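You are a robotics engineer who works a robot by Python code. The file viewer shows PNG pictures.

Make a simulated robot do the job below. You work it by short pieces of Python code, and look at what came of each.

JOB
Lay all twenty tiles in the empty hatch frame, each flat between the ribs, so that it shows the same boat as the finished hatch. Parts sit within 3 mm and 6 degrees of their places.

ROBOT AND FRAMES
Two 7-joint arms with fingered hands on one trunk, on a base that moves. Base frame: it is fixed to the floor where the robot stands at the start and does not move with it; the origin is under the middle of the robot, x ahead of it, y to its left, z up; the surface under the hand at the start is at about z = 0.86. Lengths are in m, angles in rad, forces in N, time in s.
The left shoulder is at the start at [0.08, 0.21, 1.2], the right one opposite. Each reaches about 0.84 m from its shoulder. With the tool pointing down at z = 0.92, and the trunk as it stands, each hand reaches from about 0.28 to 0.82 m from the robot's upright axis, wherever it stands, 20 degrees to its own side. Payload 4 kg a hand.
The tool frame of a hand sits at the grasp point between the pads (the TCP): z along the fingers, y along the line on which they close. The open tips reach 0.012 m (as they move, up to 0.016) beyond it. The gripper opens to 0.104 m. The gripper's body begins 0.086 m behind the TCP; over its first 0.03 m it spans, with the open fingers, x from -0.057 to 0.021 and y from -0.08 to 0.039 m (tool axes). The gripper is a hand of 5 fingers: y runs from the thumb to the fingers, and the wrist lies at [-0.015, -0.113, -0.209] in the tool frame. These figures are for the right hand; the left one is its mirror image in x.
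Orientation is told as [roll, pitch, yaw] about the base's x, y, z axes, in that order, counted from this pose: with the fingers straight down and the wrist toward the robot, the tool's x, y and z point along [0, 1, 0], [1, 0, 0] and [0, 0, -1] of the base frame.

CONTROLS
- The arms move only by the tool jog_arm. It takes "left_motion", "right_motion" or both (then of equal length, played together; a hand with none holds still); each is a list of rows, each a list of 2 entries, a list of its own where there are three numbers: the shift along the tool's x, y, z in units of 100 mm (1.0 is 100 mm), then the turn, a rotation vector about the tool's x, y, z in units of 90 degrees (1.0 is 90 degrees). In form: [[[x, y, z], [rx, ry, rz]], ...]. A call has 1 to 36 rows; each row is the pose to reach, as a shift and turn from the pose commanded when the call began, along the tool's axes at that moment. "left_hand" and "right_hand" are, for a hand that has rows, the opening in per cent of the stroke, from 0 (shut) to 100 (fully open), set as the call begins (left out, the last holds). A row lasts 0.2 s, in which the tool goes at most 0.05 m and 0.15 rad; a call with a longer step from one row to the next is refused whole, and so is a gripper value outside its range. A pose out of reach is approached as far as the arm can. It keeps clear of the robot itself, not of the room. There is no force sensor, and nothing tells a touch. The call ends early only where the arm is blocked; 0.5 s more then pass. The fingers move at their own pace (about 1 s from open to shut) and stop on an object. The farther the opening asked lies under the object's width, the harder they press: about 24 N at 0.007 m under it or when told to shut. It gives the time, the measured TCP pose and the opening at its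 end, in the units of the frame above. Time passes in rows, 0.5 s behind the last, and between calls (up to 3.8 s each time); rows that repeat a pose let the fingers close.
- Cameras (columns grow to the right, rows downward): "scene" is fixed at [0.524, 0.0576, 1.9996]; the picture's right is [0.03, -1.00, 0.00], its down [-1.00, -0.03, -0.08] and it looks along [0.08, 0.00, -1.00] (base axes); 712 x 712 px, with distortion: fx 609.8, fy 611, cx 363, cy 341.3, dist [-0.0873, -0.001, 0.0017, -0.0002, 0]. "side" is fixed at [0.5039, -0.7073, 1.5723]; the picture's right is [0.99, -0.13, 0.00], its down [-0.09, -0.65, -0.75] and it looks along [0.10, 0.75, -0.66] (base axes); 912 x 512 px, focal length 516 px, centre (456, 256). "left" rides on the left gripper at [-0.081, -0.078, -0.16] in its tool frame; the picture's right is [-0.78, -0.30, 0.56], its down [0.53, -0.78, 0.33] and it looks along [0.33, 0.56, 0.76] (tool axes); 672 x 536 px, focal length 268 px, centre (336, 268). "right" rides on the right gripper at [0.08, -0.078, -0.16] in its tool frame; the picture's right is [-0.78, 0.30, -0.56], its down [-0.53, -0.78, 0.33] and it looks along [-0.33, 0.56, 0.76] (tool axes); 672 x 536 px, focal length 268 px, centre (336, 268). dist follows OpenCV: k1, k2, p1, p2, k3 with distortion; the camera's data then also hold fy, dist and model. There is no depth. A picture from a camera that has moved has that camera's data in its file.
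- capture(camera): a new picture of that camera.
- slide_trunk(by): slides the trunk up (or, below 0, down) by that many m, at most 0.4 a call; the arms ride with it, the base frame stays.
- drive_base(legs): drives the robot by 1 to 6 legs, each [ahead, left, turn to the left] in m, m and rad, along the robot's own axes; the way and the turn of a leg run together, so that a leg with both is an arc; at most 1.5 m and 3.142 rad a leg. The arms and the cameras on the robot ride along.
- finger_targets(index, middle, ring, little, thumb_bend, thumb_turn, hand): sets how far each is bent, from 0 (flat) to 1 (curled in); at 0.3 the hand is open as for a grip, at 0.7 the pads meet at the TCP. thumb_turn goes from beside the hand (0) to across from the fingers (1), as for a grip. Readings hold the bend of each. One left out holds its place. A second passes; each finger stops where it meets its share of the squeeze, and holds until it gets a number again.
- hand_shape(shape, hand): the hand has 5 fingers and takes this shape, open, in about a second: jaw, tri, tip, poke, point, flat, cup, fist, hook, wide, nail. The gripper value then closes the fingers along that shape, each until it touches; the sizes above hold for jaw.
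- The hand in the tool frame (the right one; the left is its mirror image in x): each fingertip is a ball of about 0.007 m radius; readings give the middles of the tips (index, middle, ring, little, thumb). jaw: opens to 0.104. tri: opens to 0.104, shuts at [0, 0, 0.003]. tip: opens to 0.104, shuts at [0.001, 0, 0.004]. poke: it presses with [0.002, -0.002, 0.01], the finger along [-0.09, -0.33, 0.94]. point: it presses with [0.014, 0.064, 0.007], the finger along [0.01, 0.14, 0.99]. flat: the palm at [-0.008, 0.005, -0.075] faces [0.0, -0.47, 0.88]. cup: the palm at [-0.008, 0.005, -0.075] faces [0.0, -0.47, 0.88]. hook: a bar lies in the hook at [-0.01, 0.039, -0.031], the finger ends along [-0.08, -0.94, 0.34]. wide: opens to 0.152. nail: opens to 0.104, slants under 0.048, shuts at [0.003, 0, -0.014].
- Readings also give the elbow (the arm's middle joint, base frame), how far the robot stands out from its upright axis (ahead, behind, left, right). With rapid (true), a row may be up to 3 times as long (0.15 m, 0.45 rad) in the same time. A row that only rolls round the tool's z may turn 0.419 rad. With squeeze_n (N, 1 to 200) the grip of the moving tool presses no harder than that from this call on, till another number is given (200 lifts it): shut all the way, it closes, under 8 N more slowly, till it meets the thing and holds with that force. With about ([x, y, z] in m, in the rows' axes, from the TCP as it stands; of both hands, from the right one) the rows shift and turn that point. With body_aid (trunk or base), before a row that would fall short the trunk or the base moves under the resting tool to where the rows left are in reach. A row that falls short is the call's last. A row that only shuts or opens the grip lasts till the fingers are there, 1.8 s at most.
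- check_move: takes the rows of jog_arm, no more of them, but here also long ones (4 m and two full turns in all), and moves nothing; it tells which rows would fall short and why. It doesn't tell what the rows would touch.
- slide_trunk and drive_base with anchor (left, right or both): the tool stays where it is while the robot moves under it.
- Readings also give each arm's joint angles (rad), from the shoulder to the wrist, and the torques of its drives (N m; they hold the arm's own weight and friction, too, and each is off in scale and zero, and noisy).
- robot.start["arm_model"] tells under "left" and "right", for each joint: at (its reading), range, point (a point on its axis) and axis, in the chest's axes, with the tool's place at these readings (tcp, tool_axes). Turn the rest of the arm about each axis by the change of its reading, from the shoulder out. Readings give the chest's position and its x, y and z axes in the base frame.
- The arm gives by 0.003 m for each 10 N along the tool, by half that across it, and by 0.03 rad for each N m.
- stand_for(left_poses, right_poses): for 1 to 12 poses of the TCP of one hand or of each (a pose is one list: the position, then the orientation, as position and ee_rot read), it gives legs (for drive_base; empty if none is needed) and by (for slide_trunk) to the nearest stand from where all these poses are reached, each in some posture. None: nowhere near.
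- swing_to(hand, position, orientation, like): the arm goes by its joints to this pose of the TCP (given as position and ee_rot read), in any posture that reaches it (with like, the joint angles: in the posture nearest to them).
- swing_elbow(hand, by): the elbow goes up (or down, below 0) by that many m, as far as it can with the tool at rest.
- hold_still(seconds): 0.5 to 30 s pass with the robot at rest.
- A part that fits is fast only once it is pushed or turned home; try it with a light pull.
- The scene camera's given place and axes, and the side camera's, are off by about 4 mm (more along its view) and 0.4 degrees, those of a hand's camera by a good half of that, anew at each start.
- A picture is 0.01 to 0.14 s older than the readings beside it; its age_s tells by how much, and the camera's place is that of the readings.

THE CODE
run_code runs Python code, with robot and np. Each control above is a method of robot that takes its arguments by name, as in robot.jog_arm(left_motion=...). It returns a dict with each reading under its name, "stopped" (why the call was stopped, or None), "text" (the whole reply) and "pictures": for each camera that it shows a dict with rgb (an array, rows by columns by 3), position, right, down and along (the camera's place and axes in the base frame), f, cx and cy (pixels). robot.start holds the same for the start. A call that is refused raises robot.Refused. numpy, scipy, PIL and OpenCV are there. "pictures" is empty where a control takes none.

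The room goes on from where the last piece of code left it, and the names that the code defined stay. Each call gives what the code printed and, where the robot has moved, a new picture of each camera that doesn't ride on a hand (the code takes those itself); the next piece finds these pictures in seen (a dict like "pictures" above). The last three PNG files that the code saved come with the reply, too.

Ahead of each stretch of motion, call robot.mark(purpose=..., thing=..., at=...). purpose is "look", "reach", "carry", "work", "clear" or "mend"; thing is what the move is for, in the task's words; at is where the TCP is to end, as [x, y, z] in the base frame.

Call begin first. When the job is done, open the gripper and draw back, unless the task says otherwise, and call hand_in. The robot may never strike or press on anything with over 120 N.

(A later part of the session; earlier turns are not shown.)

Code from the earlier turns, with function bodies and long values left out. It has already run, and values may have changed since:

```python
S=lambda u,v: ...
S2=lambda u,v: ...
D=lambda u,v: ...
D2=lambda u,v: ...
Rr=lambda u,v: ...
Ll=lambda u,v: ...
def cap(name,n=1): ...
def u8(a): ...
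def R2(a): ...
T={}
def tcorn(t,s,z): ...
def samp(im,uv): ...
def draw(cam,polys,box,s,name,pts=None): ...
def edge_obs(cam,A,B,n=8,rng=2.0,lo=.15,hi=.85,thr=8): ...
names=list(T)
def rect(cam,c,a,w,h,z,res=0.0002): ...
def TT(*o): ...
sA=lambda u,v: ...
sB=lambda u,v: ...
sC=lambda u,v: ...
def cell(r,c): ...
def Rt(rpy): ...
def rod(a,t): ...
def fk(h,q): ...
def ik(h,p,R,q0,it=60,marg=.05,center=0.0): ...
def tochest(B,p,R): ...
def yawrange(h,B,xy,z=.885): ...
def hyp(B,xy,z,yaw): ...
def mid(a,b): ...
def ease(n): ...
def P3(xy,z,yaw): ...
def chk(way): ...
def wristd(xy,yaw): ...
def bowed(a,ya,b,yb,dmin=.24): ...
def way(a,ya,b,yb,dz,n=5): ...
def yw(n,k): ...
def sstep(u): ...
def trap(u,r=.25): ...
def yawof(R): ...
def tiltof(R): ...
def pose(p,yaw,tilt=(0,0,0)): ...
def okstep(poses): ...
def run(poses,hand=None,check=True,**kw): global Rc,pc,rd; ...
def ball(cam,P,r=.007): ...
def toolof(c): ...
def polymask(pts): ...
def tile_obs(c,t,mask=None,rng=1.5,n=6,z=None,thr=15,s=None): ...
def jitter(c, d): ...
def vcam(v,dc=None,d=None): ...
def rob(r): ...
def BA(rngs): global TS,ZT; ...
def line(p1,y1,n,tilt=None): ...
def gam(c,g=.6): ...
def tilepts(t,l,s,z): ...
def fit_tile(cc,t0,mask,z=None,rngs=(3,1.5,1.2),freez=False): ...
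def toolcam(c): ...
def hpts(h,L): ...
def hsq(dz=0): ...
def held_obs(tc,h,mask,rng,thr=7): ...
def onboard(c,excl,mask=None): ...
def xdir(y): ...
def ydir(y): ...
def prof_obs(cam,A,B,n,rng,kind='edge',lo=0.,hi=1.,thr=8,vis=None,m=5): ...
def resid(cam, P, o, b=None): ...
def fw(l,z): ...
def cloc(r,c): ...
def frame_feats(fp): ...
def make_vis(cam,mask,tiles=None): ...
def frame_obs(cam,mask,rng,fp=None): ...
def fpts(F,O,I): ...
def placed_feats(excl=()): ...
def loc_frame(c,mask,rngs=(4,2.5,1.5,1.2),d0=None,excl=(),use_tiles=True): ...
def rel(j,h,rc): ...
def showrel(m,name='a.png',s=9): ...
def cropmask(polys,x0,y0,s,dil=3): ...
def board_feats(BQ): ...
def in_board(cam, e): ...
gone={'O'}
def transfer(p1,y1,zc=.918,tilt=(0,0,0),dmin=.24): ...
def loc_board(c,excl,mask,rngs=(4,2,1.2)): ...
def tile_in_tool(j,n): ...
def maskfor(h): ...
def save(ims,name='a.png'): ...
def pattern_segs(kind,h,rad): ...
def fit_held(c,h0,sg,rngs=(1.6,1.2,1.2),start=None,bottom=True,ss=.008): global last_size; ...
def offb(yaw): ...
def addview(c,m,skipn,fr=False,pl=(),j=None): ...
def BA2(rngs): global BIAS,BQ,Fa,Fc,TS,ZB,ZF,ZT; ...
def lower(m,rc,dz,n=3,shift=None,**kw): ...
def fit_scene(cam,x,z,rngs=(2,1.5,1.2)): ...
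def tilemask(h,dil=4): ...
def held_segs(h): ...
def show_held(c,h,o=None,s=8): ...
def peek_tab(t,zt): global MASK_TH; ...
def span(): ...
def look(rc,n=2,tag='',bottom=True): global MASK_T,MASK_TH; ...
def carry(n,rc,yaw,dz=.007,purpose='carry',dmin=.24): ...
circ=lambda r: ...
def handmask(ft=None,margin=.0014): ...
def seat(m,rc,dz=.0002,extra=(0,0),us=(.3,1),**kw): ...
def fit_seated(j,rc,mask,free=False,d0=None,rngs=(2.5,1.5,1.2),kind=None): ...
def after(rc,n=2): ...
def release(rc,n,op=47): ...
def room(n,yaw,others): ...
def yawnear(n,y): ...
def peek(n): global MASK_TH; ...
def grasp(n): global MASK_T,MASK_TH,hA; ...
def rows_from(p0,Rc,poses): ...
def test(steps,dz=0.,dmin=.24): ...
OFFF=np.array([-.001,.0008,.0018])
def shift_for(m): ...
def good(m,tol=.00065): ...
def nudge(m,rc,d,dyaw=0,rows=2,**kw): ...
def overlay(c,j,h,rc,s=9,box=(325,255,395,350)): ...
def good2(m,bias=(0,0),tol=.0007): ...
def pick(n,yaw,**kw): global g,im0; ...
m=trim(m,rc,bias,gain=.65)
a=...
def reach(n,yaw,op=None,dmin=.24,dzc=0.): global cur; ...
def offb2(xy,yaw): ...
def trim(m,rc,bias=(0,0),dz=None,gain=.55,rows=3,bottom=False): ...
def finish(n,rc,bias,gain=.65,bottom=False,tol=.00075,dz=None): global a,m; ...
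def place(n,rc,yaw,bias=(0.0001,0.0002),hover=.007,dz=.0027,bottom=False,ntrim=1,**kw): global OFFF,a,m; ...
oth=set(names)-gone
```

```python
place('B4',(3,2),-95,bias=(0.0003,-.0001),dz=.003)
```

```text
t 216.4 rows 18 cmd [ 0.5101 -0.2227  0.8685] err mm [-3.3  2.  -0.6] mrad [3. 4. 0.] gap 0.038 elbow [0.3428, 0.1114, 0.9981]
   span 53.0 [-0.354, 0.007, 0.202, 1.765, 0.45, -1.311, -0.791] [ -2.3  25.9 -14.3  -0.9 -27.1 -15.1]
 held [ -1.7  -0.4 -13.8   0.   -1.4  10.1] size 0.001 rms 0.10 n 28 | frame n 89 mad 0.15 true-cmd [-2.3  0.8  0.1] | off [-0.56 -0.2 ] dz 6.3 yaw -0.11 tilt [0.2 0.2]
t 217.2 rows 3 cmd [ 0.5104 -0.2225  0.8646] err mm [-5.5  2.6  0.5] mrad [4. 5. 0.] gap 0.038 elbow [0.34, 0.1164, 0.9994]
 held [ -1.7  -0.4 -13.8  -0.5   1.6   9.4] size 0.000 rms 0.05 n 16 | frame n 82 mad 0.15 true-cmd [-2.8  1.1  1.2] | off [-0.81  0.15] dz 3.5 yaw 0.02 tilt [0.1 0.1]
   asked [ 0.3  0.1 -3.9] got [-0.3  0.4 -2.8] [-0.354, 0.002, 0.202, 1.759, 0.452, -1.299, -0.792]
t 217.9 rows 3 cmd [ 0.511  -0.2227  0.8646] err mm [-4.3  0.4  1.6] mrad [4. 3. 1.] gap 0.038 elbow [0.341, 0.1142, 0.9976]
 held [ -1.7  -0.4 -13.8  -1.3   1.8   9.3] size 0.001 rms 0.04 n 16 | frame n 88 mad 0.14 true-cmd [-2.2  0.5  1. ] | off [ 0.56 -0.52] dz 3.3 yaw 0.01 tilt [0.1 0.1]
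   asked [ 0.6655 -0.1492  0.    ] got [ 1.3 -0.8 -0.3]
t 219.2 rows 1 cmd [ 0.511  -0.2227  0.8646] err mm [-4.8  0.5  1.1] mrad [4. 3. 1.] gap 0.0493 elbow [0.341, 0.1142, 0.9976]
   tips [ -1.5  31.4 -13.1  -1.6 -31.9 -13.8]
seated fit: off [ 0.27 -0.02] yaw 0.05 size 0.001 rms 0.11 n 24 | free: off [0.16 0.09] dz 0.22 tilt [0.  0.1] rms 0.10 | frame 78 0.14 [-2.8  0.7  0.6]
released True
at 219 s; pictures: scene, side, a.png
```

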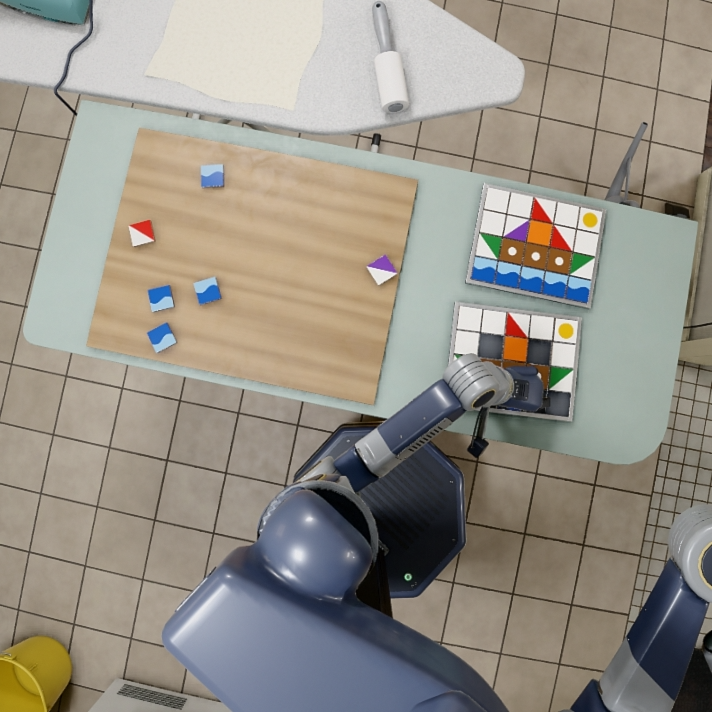

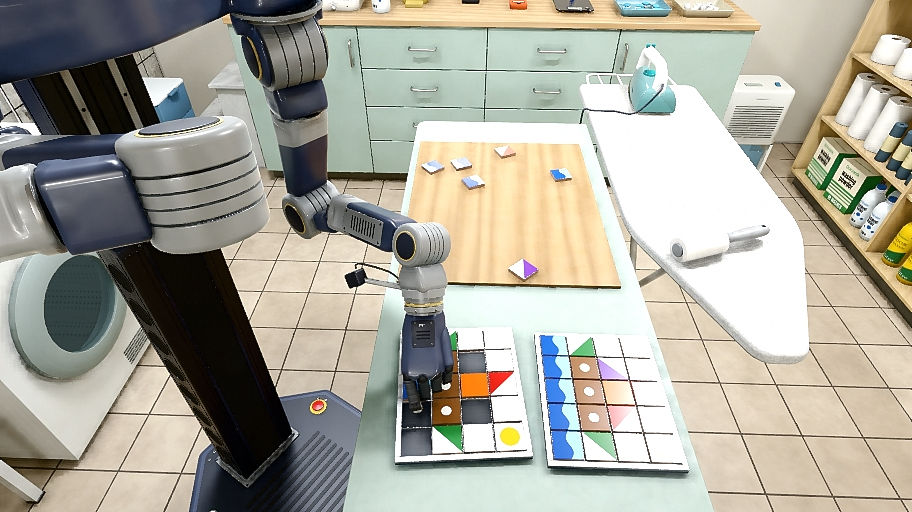

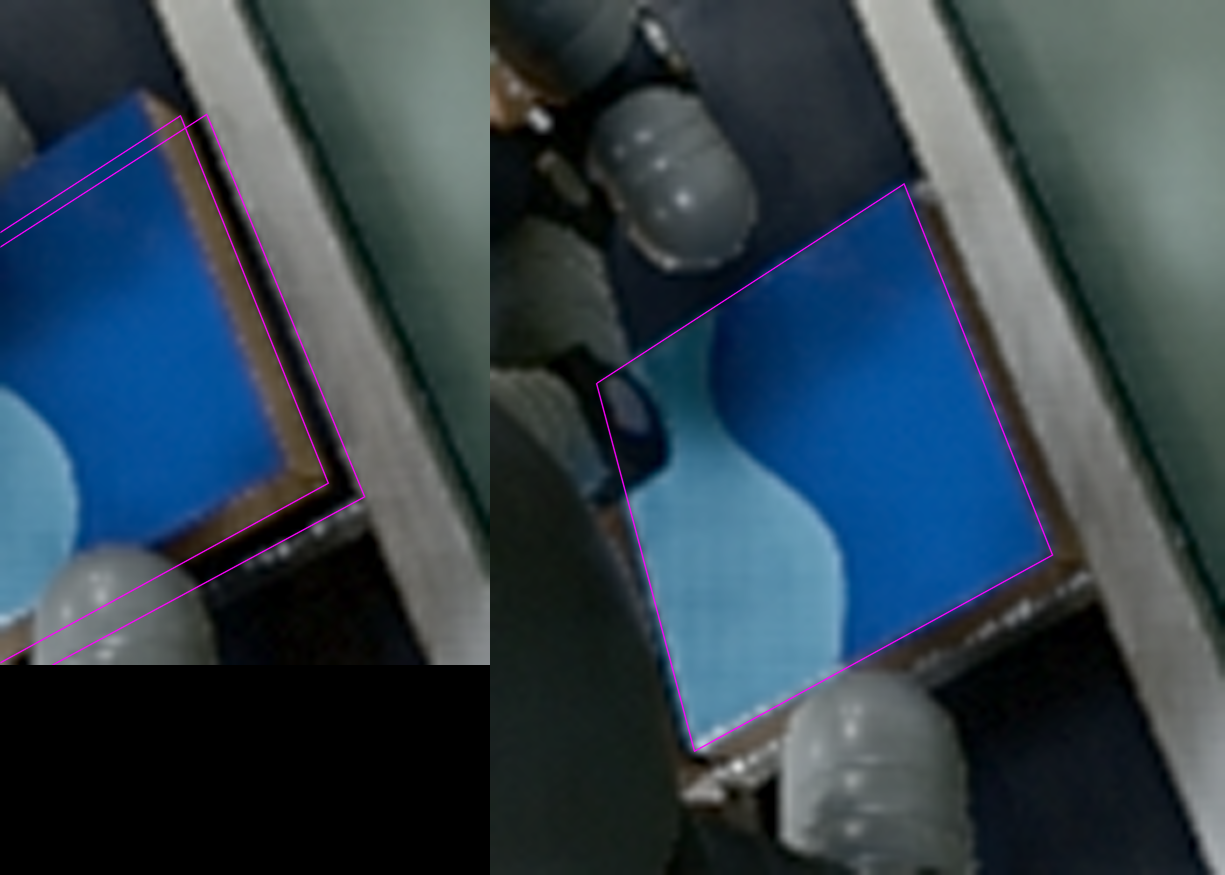

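```python
r_=test([(T['B5'][:2],-61),(cell(3,4),85),(T['B2'][:2],105),(cell(3,0),-95)]); print(r_)
if 'every row' in r_: pick('B5',-61,dzc=-.0007)
```

```text
every row is in reach
==  B5 yaw -60.7 room (34, 'B2') offb [-1.1  1.1  2.1]
t 224.3 rows 21 cmd [0.6007 0.4352 0.8573] err mm [-1.4  0.7  5.2] mrad [ 1. -2.  2.] gap 0.049 elbow [0.4453, 0.2623, 1.0652]
    [1.792, 0.737, 0.166, 0.798, 0.41, -1.922, -2.166] [ -1.5  31.4 -13.1  -0.5 -32.  -14.1]
at B5 tile in tool [ -1.3  -1.4 -12.7   0.8   0.4  -0.3] true-cmd [-0.8  0.1  4.9] n 62 0.66 d [-0.8  0.1 -1.2  0.1  0.6 -1.2]
t 225.2 rows 2 cmd [0.6007 0.4352 0.8573] err mm [-1.8  0.5  4.2] mrad [-2. -1.  2.] gap 0.0414 elbow [0.4453, 0.2623, 1.0652]
gripped: before [ -1.3  -1.3 -13.8   2.3   2.1   0.6] now [ -2.2  -0.4 -13.8   2.3   2.1 -10.4] size 0.002 rms 0.26 n 16 true-cmd [-0.9  0.1  3.8] tips [ -0.9  26.8 -13.9  -0.5 -28.2 -14.9] span 55.0
grip ok True
at 225 s; pictures: scene, side, a.png
```

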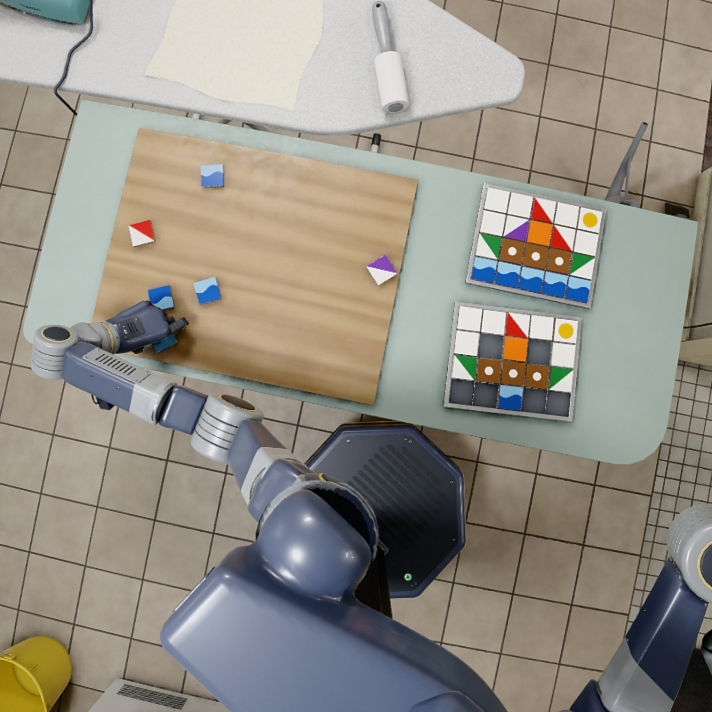

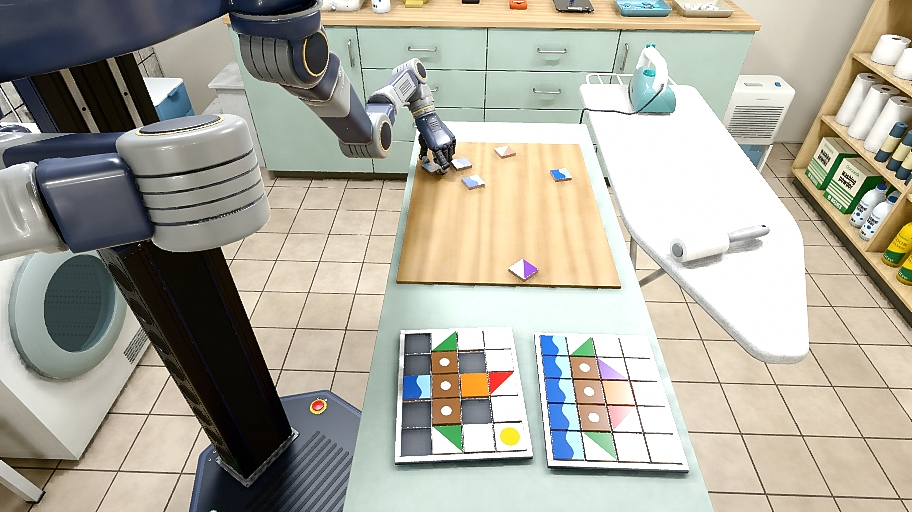

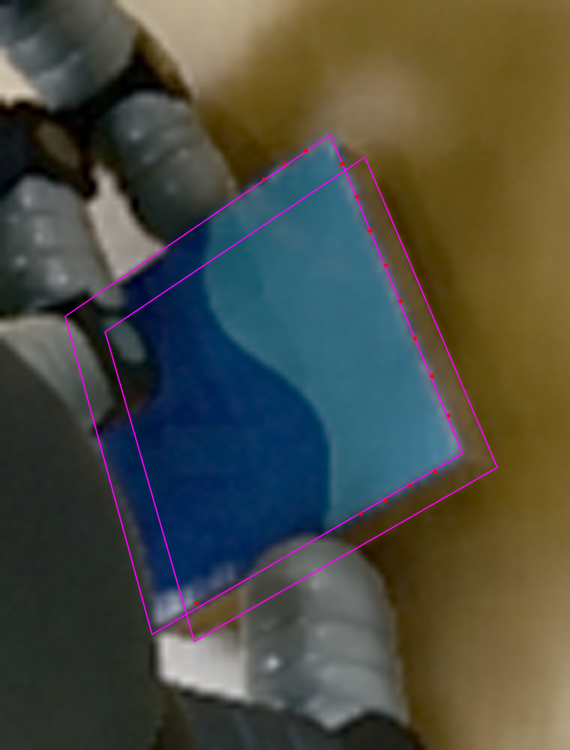

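```python
place('B5',(3,4),85,bias=(0.0002,.0001),hover=.0075,dz=.003)
```

```text
t 231.7 rows 26 cmd [ 0.4965 -0.3124  0.8688] err mm [-2.5 -0.1  2.6] mrad [1. 5. 1.] gap 0.0382 elbow [0.3579, -0.144, 1.1263]
   span 51.5 [-0.789, 1.011, 0.698, 0.44, -0.871, -1.95, 2.674] [ -1.2  25.7 -13.9  -2.5 -25.8 -14.5]
 held [ -3.1  -0.3 -13.7  13.9  10.3 -11.9] size 0.000 rms 0.29 n 28 | frame n 198 mad 0.26 true-cmd [-1.  -0.2  2.4] | off [-0.28 -0.56] dz 8.8 yaw -0.08 tilt [-0.7  0.7]
t 232.6 rows 3 cmd [ 0.4972 -0.3119  0.8627] err mm [-2.6 -0.4  2.7] mrad [ 1.  5. -0.] gap 0.0382 elbow [0.3577, -0.1475, 1.1286]
 held [ -2.8  -0.2 -13.6   5.5  36.1 -19.7] size -0.001 rms 0.22 n 16 | frame n 193 mad 0.23 true-cmd [-0.5  0.1  1.7] | off [0.24 0.54] dz 1.9 yaw 0.38 tilt [-0.1  2.1]
   asked [ 0.6  0.5 -6.2] got [ 1.1  0.9 -6.8] [-0.78, 1.009, 0.698, 0.415, -0.867, -1.929, 2.686]
t 233.8 rows 1 cmd [ 0.4972 -0.3119  0.8627] err mm [-2.1  0.9  3.4] mrad [ 0.  4. -0.] gap 0.0492 elbow [0.359, -0.1466, 1.1278]
   tips [ -1.7  31.2 -12.5  -0.6 -32.3 -14.4]
seated fit: off [-0.33  0.41] yaw 0.23 size -0.003 rms 0.13 n 26 | free: off [-0.89  0.98] dz -1.02 tilt [0.4 1.1] rms 0.09 | frame 195 0.22 [-0.4  0.2  2.7]
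released True
at 234 s; pictures: scene, side, a.png
```

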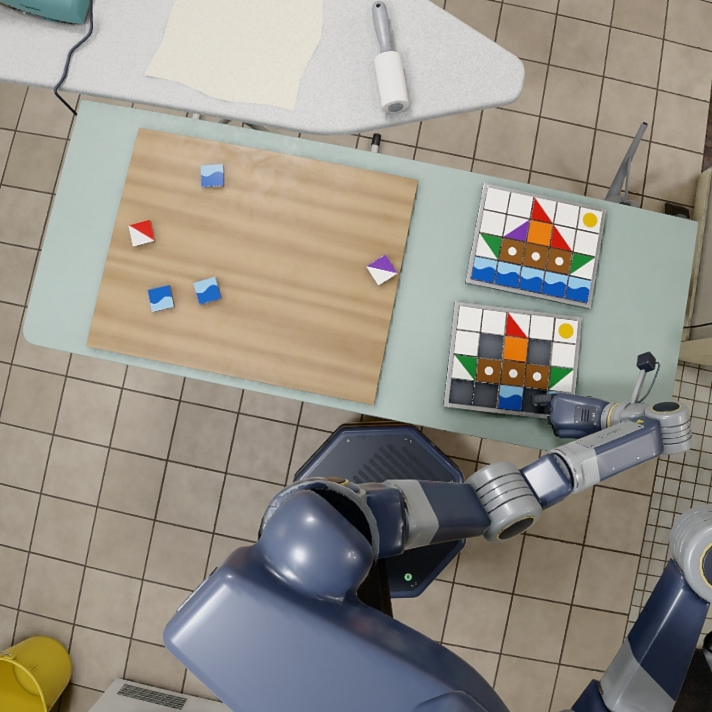

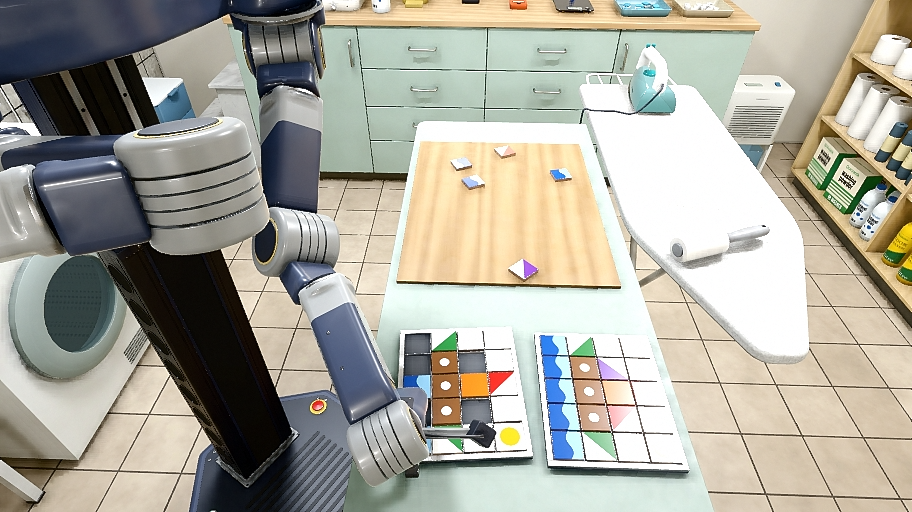

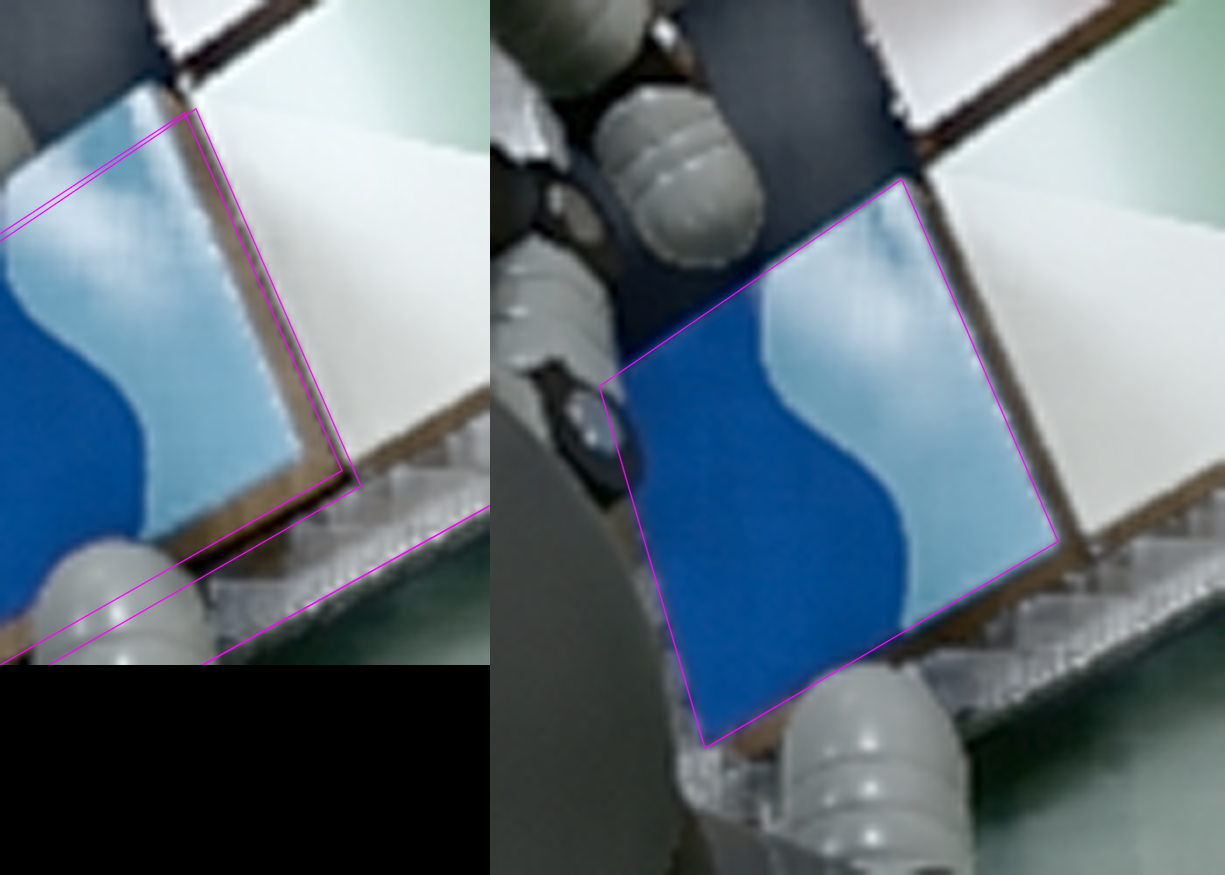

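```python
r_=test([(T['B2'][:2],105),(cell(3,0),-95),(T['R1'][:2],-74),(cell(1,3),85)]); print(r_)
r2=test([(T['B2'][:2],105),(cell(3,0),-95)]); print(r2)
if 'every row' in r2: pick('B2',105,dzc=-.0006)
```

```text
left hand would fall short: row 20, 21, 22, 23 (row 20: joint 4 at its end (1 is at the shoulder); short by 0.117 m and 0.07 rad; another posture of t
every row is in reach
==  B2 yaw 104.7 room (18, 'B3') offb [-1.3  2.6  2.1]
t 238.7 rows 22 cmd [0.672  0.4396 0.8574] err mm [-0.8  1.9  4.3] mrad [ 2. -4. -4.] gap 0.0482 elbow [0.5308, 0.0685, 1.0602]
    [0.653, 0.667, 1.175, 1.257, -1.114, -1.131, 0.941] [ -1.   31.2 -13.8   0.1 -30.9 -14.2]
at B2 tile in tool [  0.   -0.3 -12.9   4.6   1.7  -4.9] true-cmd [0.1 3.  4.6] n 40 0.63 d [-0.1  1.2 -0.8  2.1  1.1  0.5]
t 239.6 rows 2 cmd [0.672  0.4396 0.8574] err mm [-1.8  3.   3.1] mrad [ 5.  0. -4.] gap 0.041 elbow [0.5329, 0.0701, 1.0572]
gripped: before [ -0.6  -1.9 -14.1   7.3   1.4  -2.7] now [ -0.2  -0.5 -14.1   7.3   1.4  -4.5] size 0.001 rms 0.05 n 14 true-cmd [-0.8  4.3  3.4] tips [ -2.   26.6 -14.5  -0.9 -28.7 -15.5] span 55.3
grip ok True
at 240 s; pictures: scene, side, a.png
```

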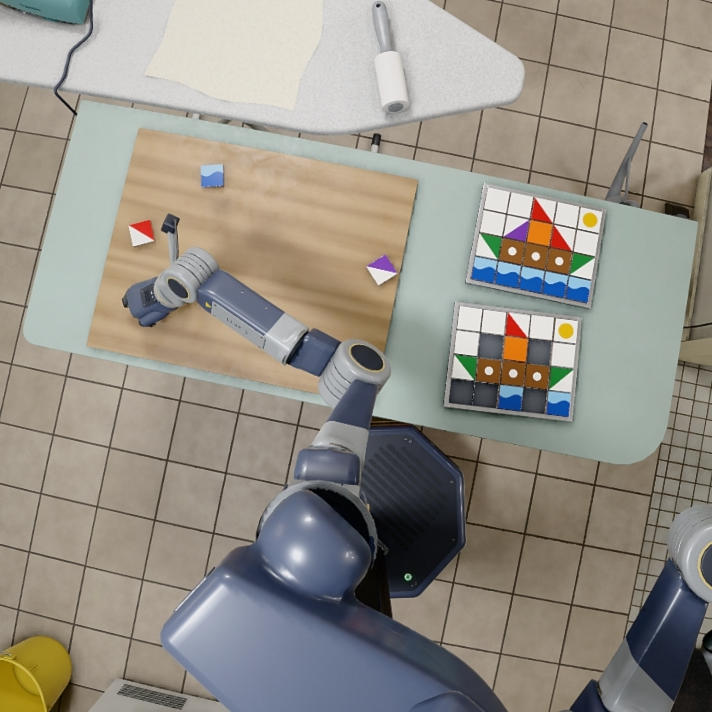

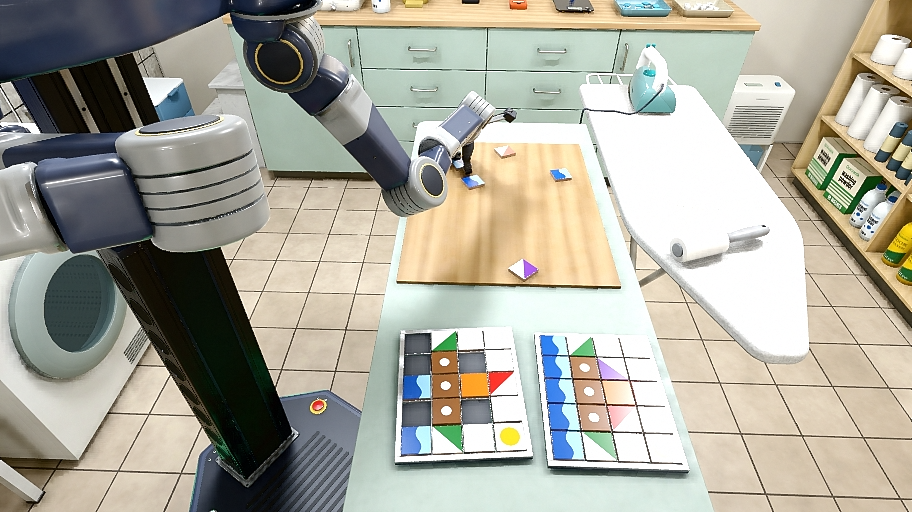

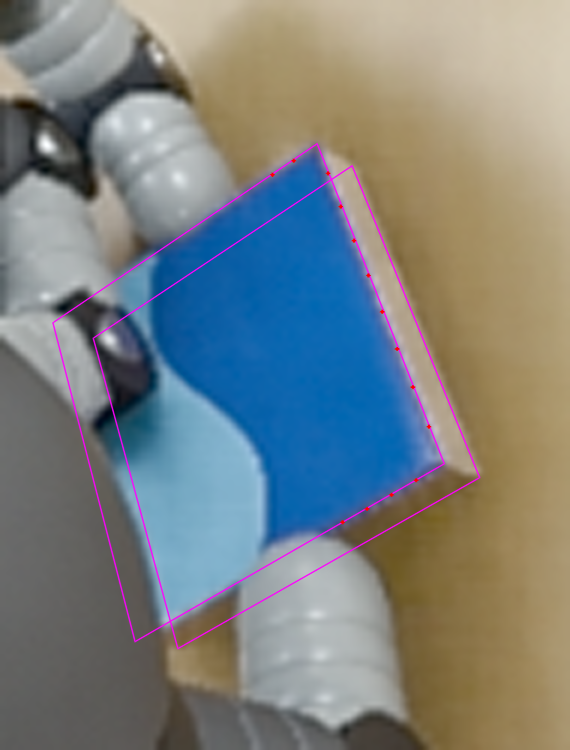

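```python
place('B2',(3,0),-95,bias=(0.0003,-.0002),hover=.007,dz=.0028)
```

```text
t 246.7 rows 30 cmd [ 0.5165 -0.1308  0.8682] err mm [-3.9  0.1  1.2] mrad [-1.  8.  6.] gap 0.0383 elbow [0.3186, 0.1711, 1.0098]
   span 52.8 [-0.485, -0.218, 0.539, 1.925, 0.644, -1.365, -0.969] [ -2.3  25.9 -13.6  -1.1 -26.9 -14.7]
 held [ -0.7  -0.4 -14.1   5.   -8.9  -3.9] size 0.002 rms 0.18 n 27 | frame n 78 mad 0.17 true-cmd [-1.1  0.8  0.9] | off [ 0.21 -0.01] dz 7.1 yaw 0.14 tilt [0.1 1. ]
t 247.7 rows 3 cmd [ 0.516  -0.1309  0.8633] err mm [-2.1  0.1  2.8] mrad [ 2.  3. -2.] gap 0.0383 elbow [0.3186, 0.1711, 1.0098]
 held [ -0.6  -0.3 -14.2   3.    1.4  -4.9] size 0.003 rms 0.19 n 15 | frame n 75 mad 0.16 true-cmd [-1.  -1.1  1.2] | off [ 0.04 -2.1 ] dz 2.5 yaw -0.19 tilt [0.1 0.1]
   asked [-0.5 -0.1 -4.9] got [-0.5 -2.  -4.6] [-0.49, -0.216, 0.532, 1.909, 0.641, -1.349, -0.977]
t 248.3 rows 3 cmd [ 0.5163 -0.1298  0.8633] err mm [-3.7  0.2 -0.2] mrad [ 2.  3. -4.] gap 0.0383 elbow [0.3152, 0.1745, 1.0121]
 held [ -0.5  -0.1 -14.3  -5.3  20.7  -0.4] size 0.003 rms 0.09 n 14 | frame n 77 mad 0.17 true-cmd [-1.3 -0.2  0.8] | off [ 0.18 -0.42] dz 2.2 yaw -0.42 tilt [-0.4 -0.9]
   asked [0.1552 1.1413 0.    ] got [ 0.   2.  -0.4]
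t 249.6 rows 1 cmd [ 0.5163 -0.1298  0.8633] err mm [-3.4  1.3  3.3] mrad [ 3.  2. -4.] gap 0.0488 elbow [0.3141, 0.1756, 1.0101]
   tips [ -1.   30.5 -12.8  -0.2 -32.5 -13.6]
seated fit: off [-0.22  0.31] yaw 0.33 size 0.003 rms 0.13 n 22 | free: off [-0.39  0.3 ] dz 0.02 tilt [-0.6  0.7] rms 0.14 | frame 74 0.19 [-1.3 -0.7  1.7]
released True
at 250 s; pictures: scene, side, a.png
```

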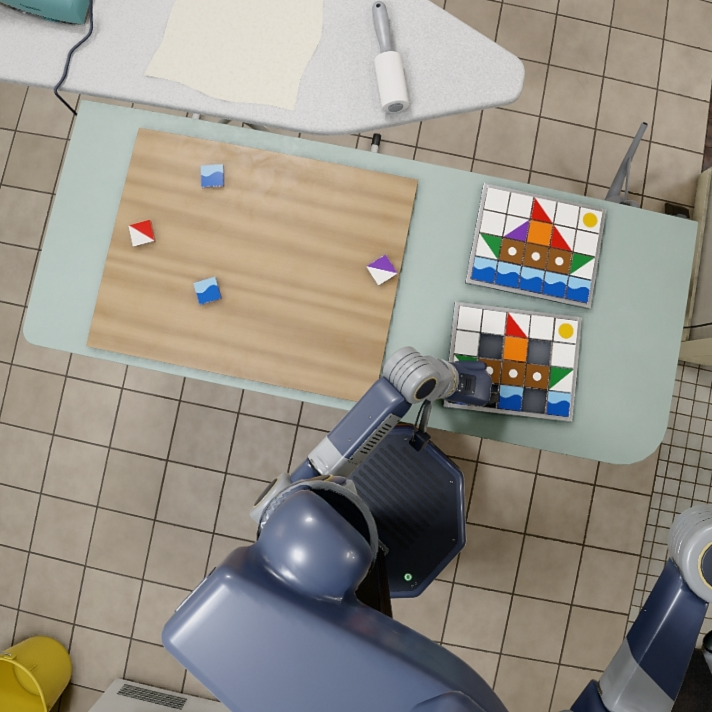

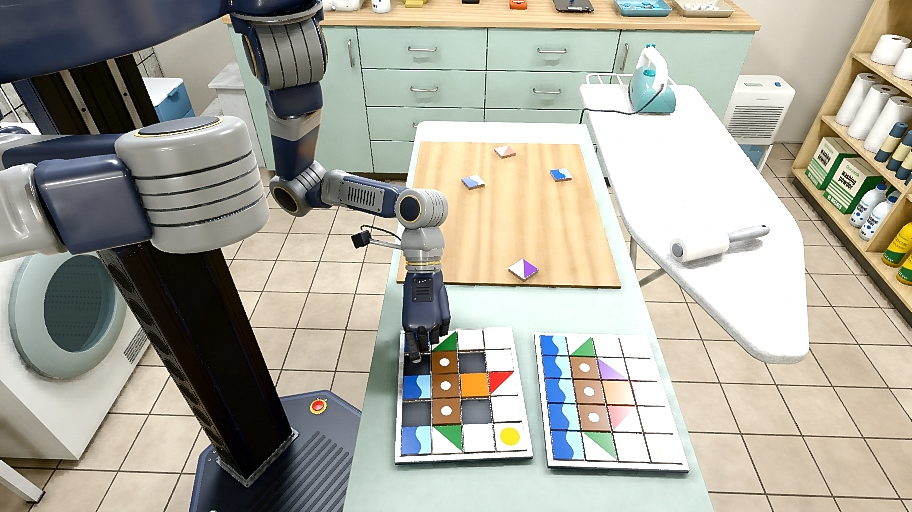

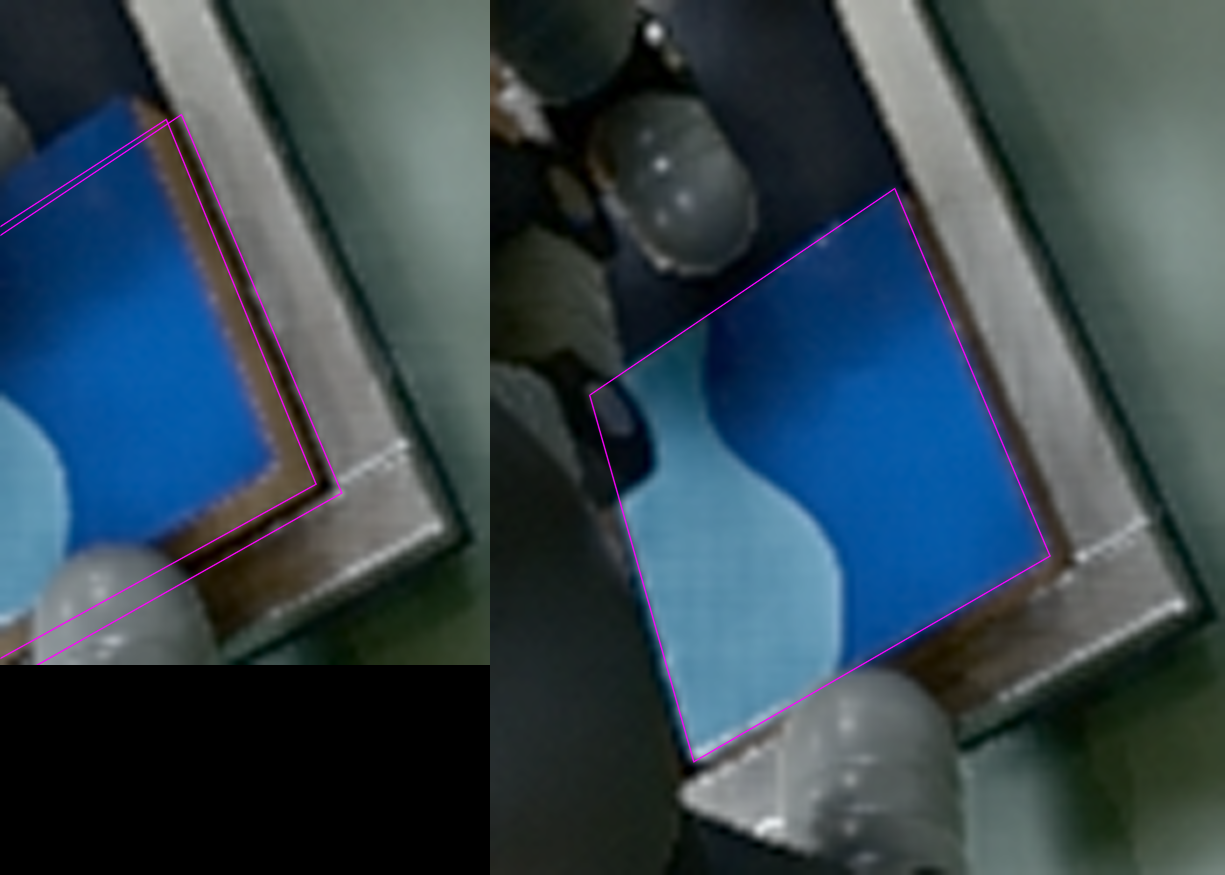

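```python
r_=test([(T['B3'][:2],19),(cell(3,3),-5),(T['B1'][:2],5),(cell(3,1),-5)]); print(r_)
if 'every row' in r_: pick('B3',19,dzc=-.0004)
```

```text
every row is in reach
==  B3 yaw 18.8 room (101, 'R1') offb [-0.   2.2  2.1]
t 254.0 rows 20 cmd [0.6889 0.3531 0.8576] err mm [-3.9  1.9  4.5] mrad [-1.  4.  3.] gap 0.0485 elbow [0.4503, 0.0649, 1.0178]
    [0.548, 0.37, 1.278, 1.583, 0.115, -1.243, -0.848] [ -0.9  31.4 -14.4  -0.9 -31.9 -14.4]
at B3 tile in tool [ -2.    1.5 -13.4   0.9   1.3   1.1] true-cmd [-2.   2.   3.8] n 36 0.55 d [-0.8  0.4  1.2  0.3 -2.5  0.4]
t 254.9 rows 2 cmd [0.6889 0.3531 0.8576] err mm [-2.5  1.8  3. ] mrad [-3.  1.  3.] gap 0.0418 elbow [0.4521, 0.0657, 1.0202]
gripped: before [ -2.    0.8 -14.1   1.8   2.1  -0.9] now [ -1.9   0.4 -14.1   1.8   2.1  14.8] size -0.001 rms 0.15 n 15 true-cmd [-1.3  2.3  3.2] tips [ -1.   27.  -14.2  -0.6 -26.9 -15.6] span 53.9
grip ok True
at 255 s; pictures: scene, side, a.png
```

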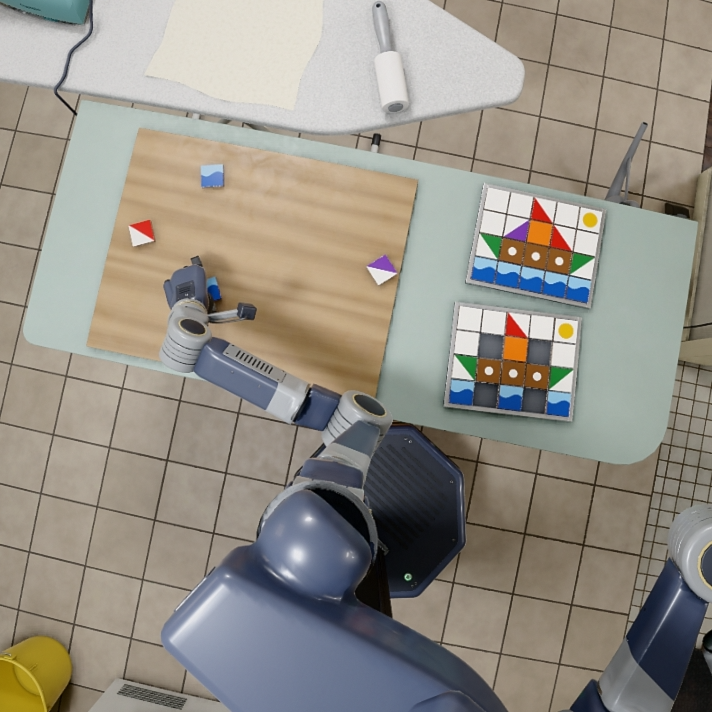

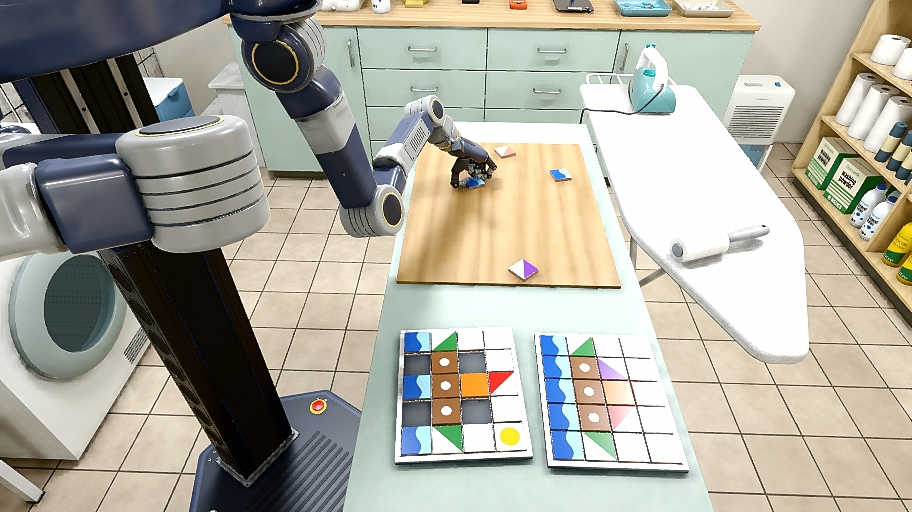

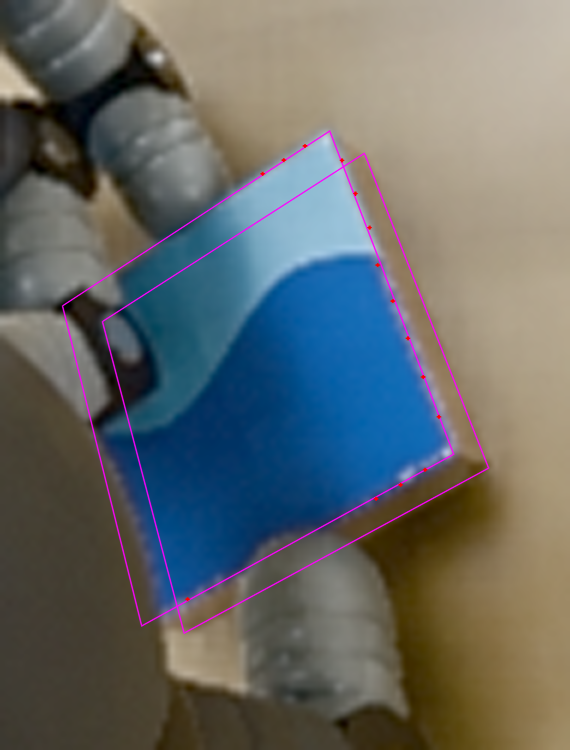

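```python
def place_hi(n,rc,yaw,bias=(0.0001,0.0001),hover=.0115,dz=.007,bottom=True,**kw):
    global m,a,OFFF
    OFFF=np.array([.0001,.0002,.0012]) if -50<yaw<40 else (np.array([-.0018,.0006,.001]) if yaw<0 else np.array([-.0008,0,.002]))
    m=carry(n,rc,yaw,dz=hover,**kw); ims=[m['im']]
    if np.abs(m['l']).max()>.005 or abs(m['dy'])>5 or m['inf']['mad']>.35 or m['inf']['n']<40: print('CHECK'); save(ims); return False
    m['l']=m['l']-np.array(bias)
    m=lower(m,rc,dz,shift=np.array([.0,.0001,.0003]) if yaw>-50 else np.array([.0004,-.0001,.0004]),bottom=bottom)
    save([m['im'],overlay(m['c'],m['j'],m['h'],rc,s=7)]); print('good',good2(m,bias,.0006))
place_hi('B3',(3,3),-5)
```

```text
t 259.4 rows 21 cmd [ 0.5024 -0.2653  0.8723] err mm [-3.3  1.7  2.7] mrad [ 3. 10. -1.] gap 0.0374 elbow [0.3443, 0.0459, 1.0045]
   span 52.5 [-0.93, 0.246, 0.215, 1.538, -0.675, -1.614, 1.279] [ -2.   25.5 -13.2  -2.3 -27.  -15.1]
 held [ -2.9  -0.5 -13.7  11.    3.4  10.9] size -0.001 rms 0.17 n 28 | frame n 94 mad 0.17 true-cmd [-1.4  0.4  1.6] | off [-2.47 -0.96] dz 11.5 yaw 0.05 tilt [0.3 0.8]
t 260.5 rows 3 cmd [ 0.5051 -0.2646  0.8675] err mm [-3.3  1.   2.7] mrad [ 4.  1. -0.] gap 0.0374 elbow [0.3451, 0.0482, 1.0068]
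 held [ -2.9  -0.5 -13.7   7.4  -1.2  10.6] size 0.000 rms 0.12 n 28 | frame n 94 mad 0.16 true-cmd [-1.2  0.8  1. ] | off [0.26 0.42] dz 6.2 yaw 0.14 tilt [0.  0.4]
   asked [ 2.7  0.7 -4.8] got [ 2.8  1.2 -5.3] [-0.927, 0.239, 0.215, 1.525, -0.681, -1.595, 1.286]
good True
at 260 s; pictures: scene, side, a.png
```

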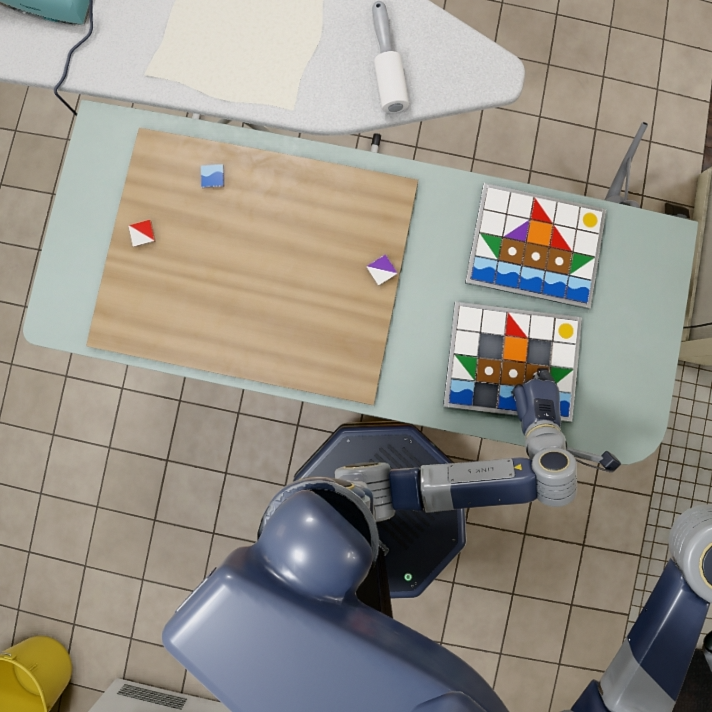

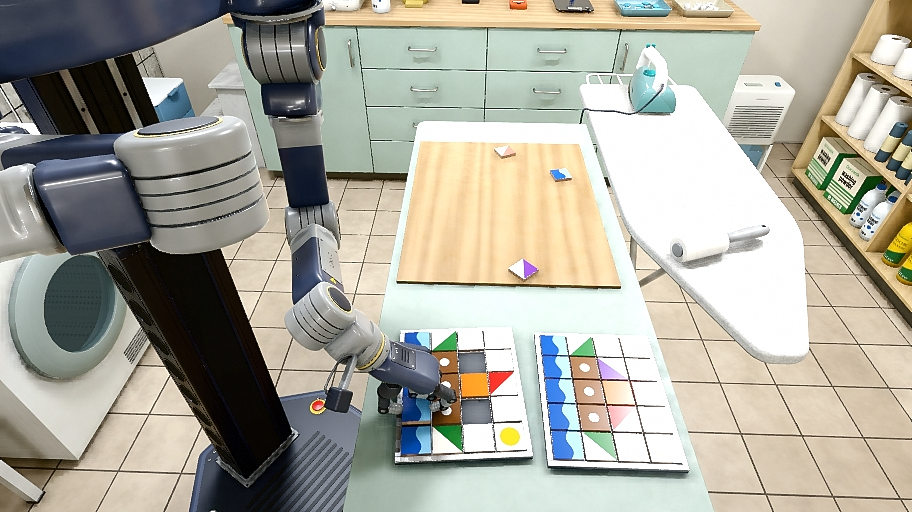

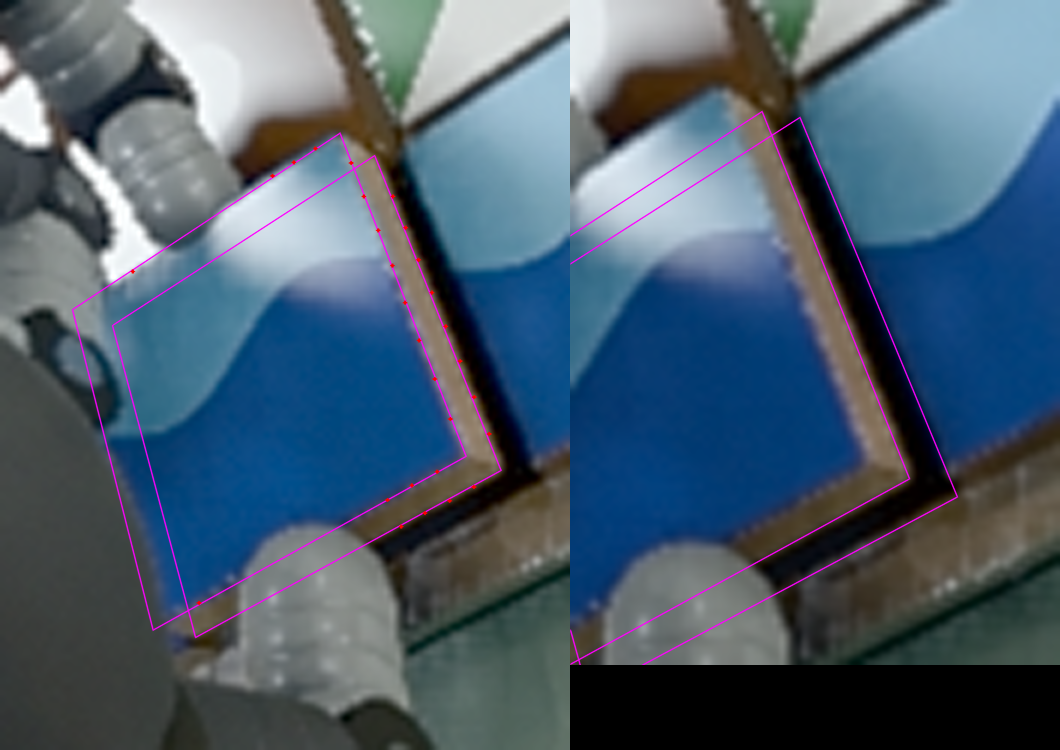

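```python
a=release((3,3),'B3'); save([a['im'],a['raw']])
```

```text
t 261.8 rows 1 cmd [ 0.5051 -0.2646  0.8675] err mm [-2.9  0.9  2.5] mrad [ 4.  1. -0.] gap 0.0494 elbow [0.3451, 0.0482, 1.0068]
   tips [ -0.3  31.7 -13.1   0.  -32.3 -13. ]
seated fit: off [-0.14 -0.28] yaw 0.35 size -0.005 rms 0.17 n 31 | free: off [0.25 0.08] dz -0.79 tilt [-0.5 -0.2] rms 0.16 | frame 96 0.17 [-1.3  0.7  1.6]
at 262 s; pictures: scene, side, a.png
```

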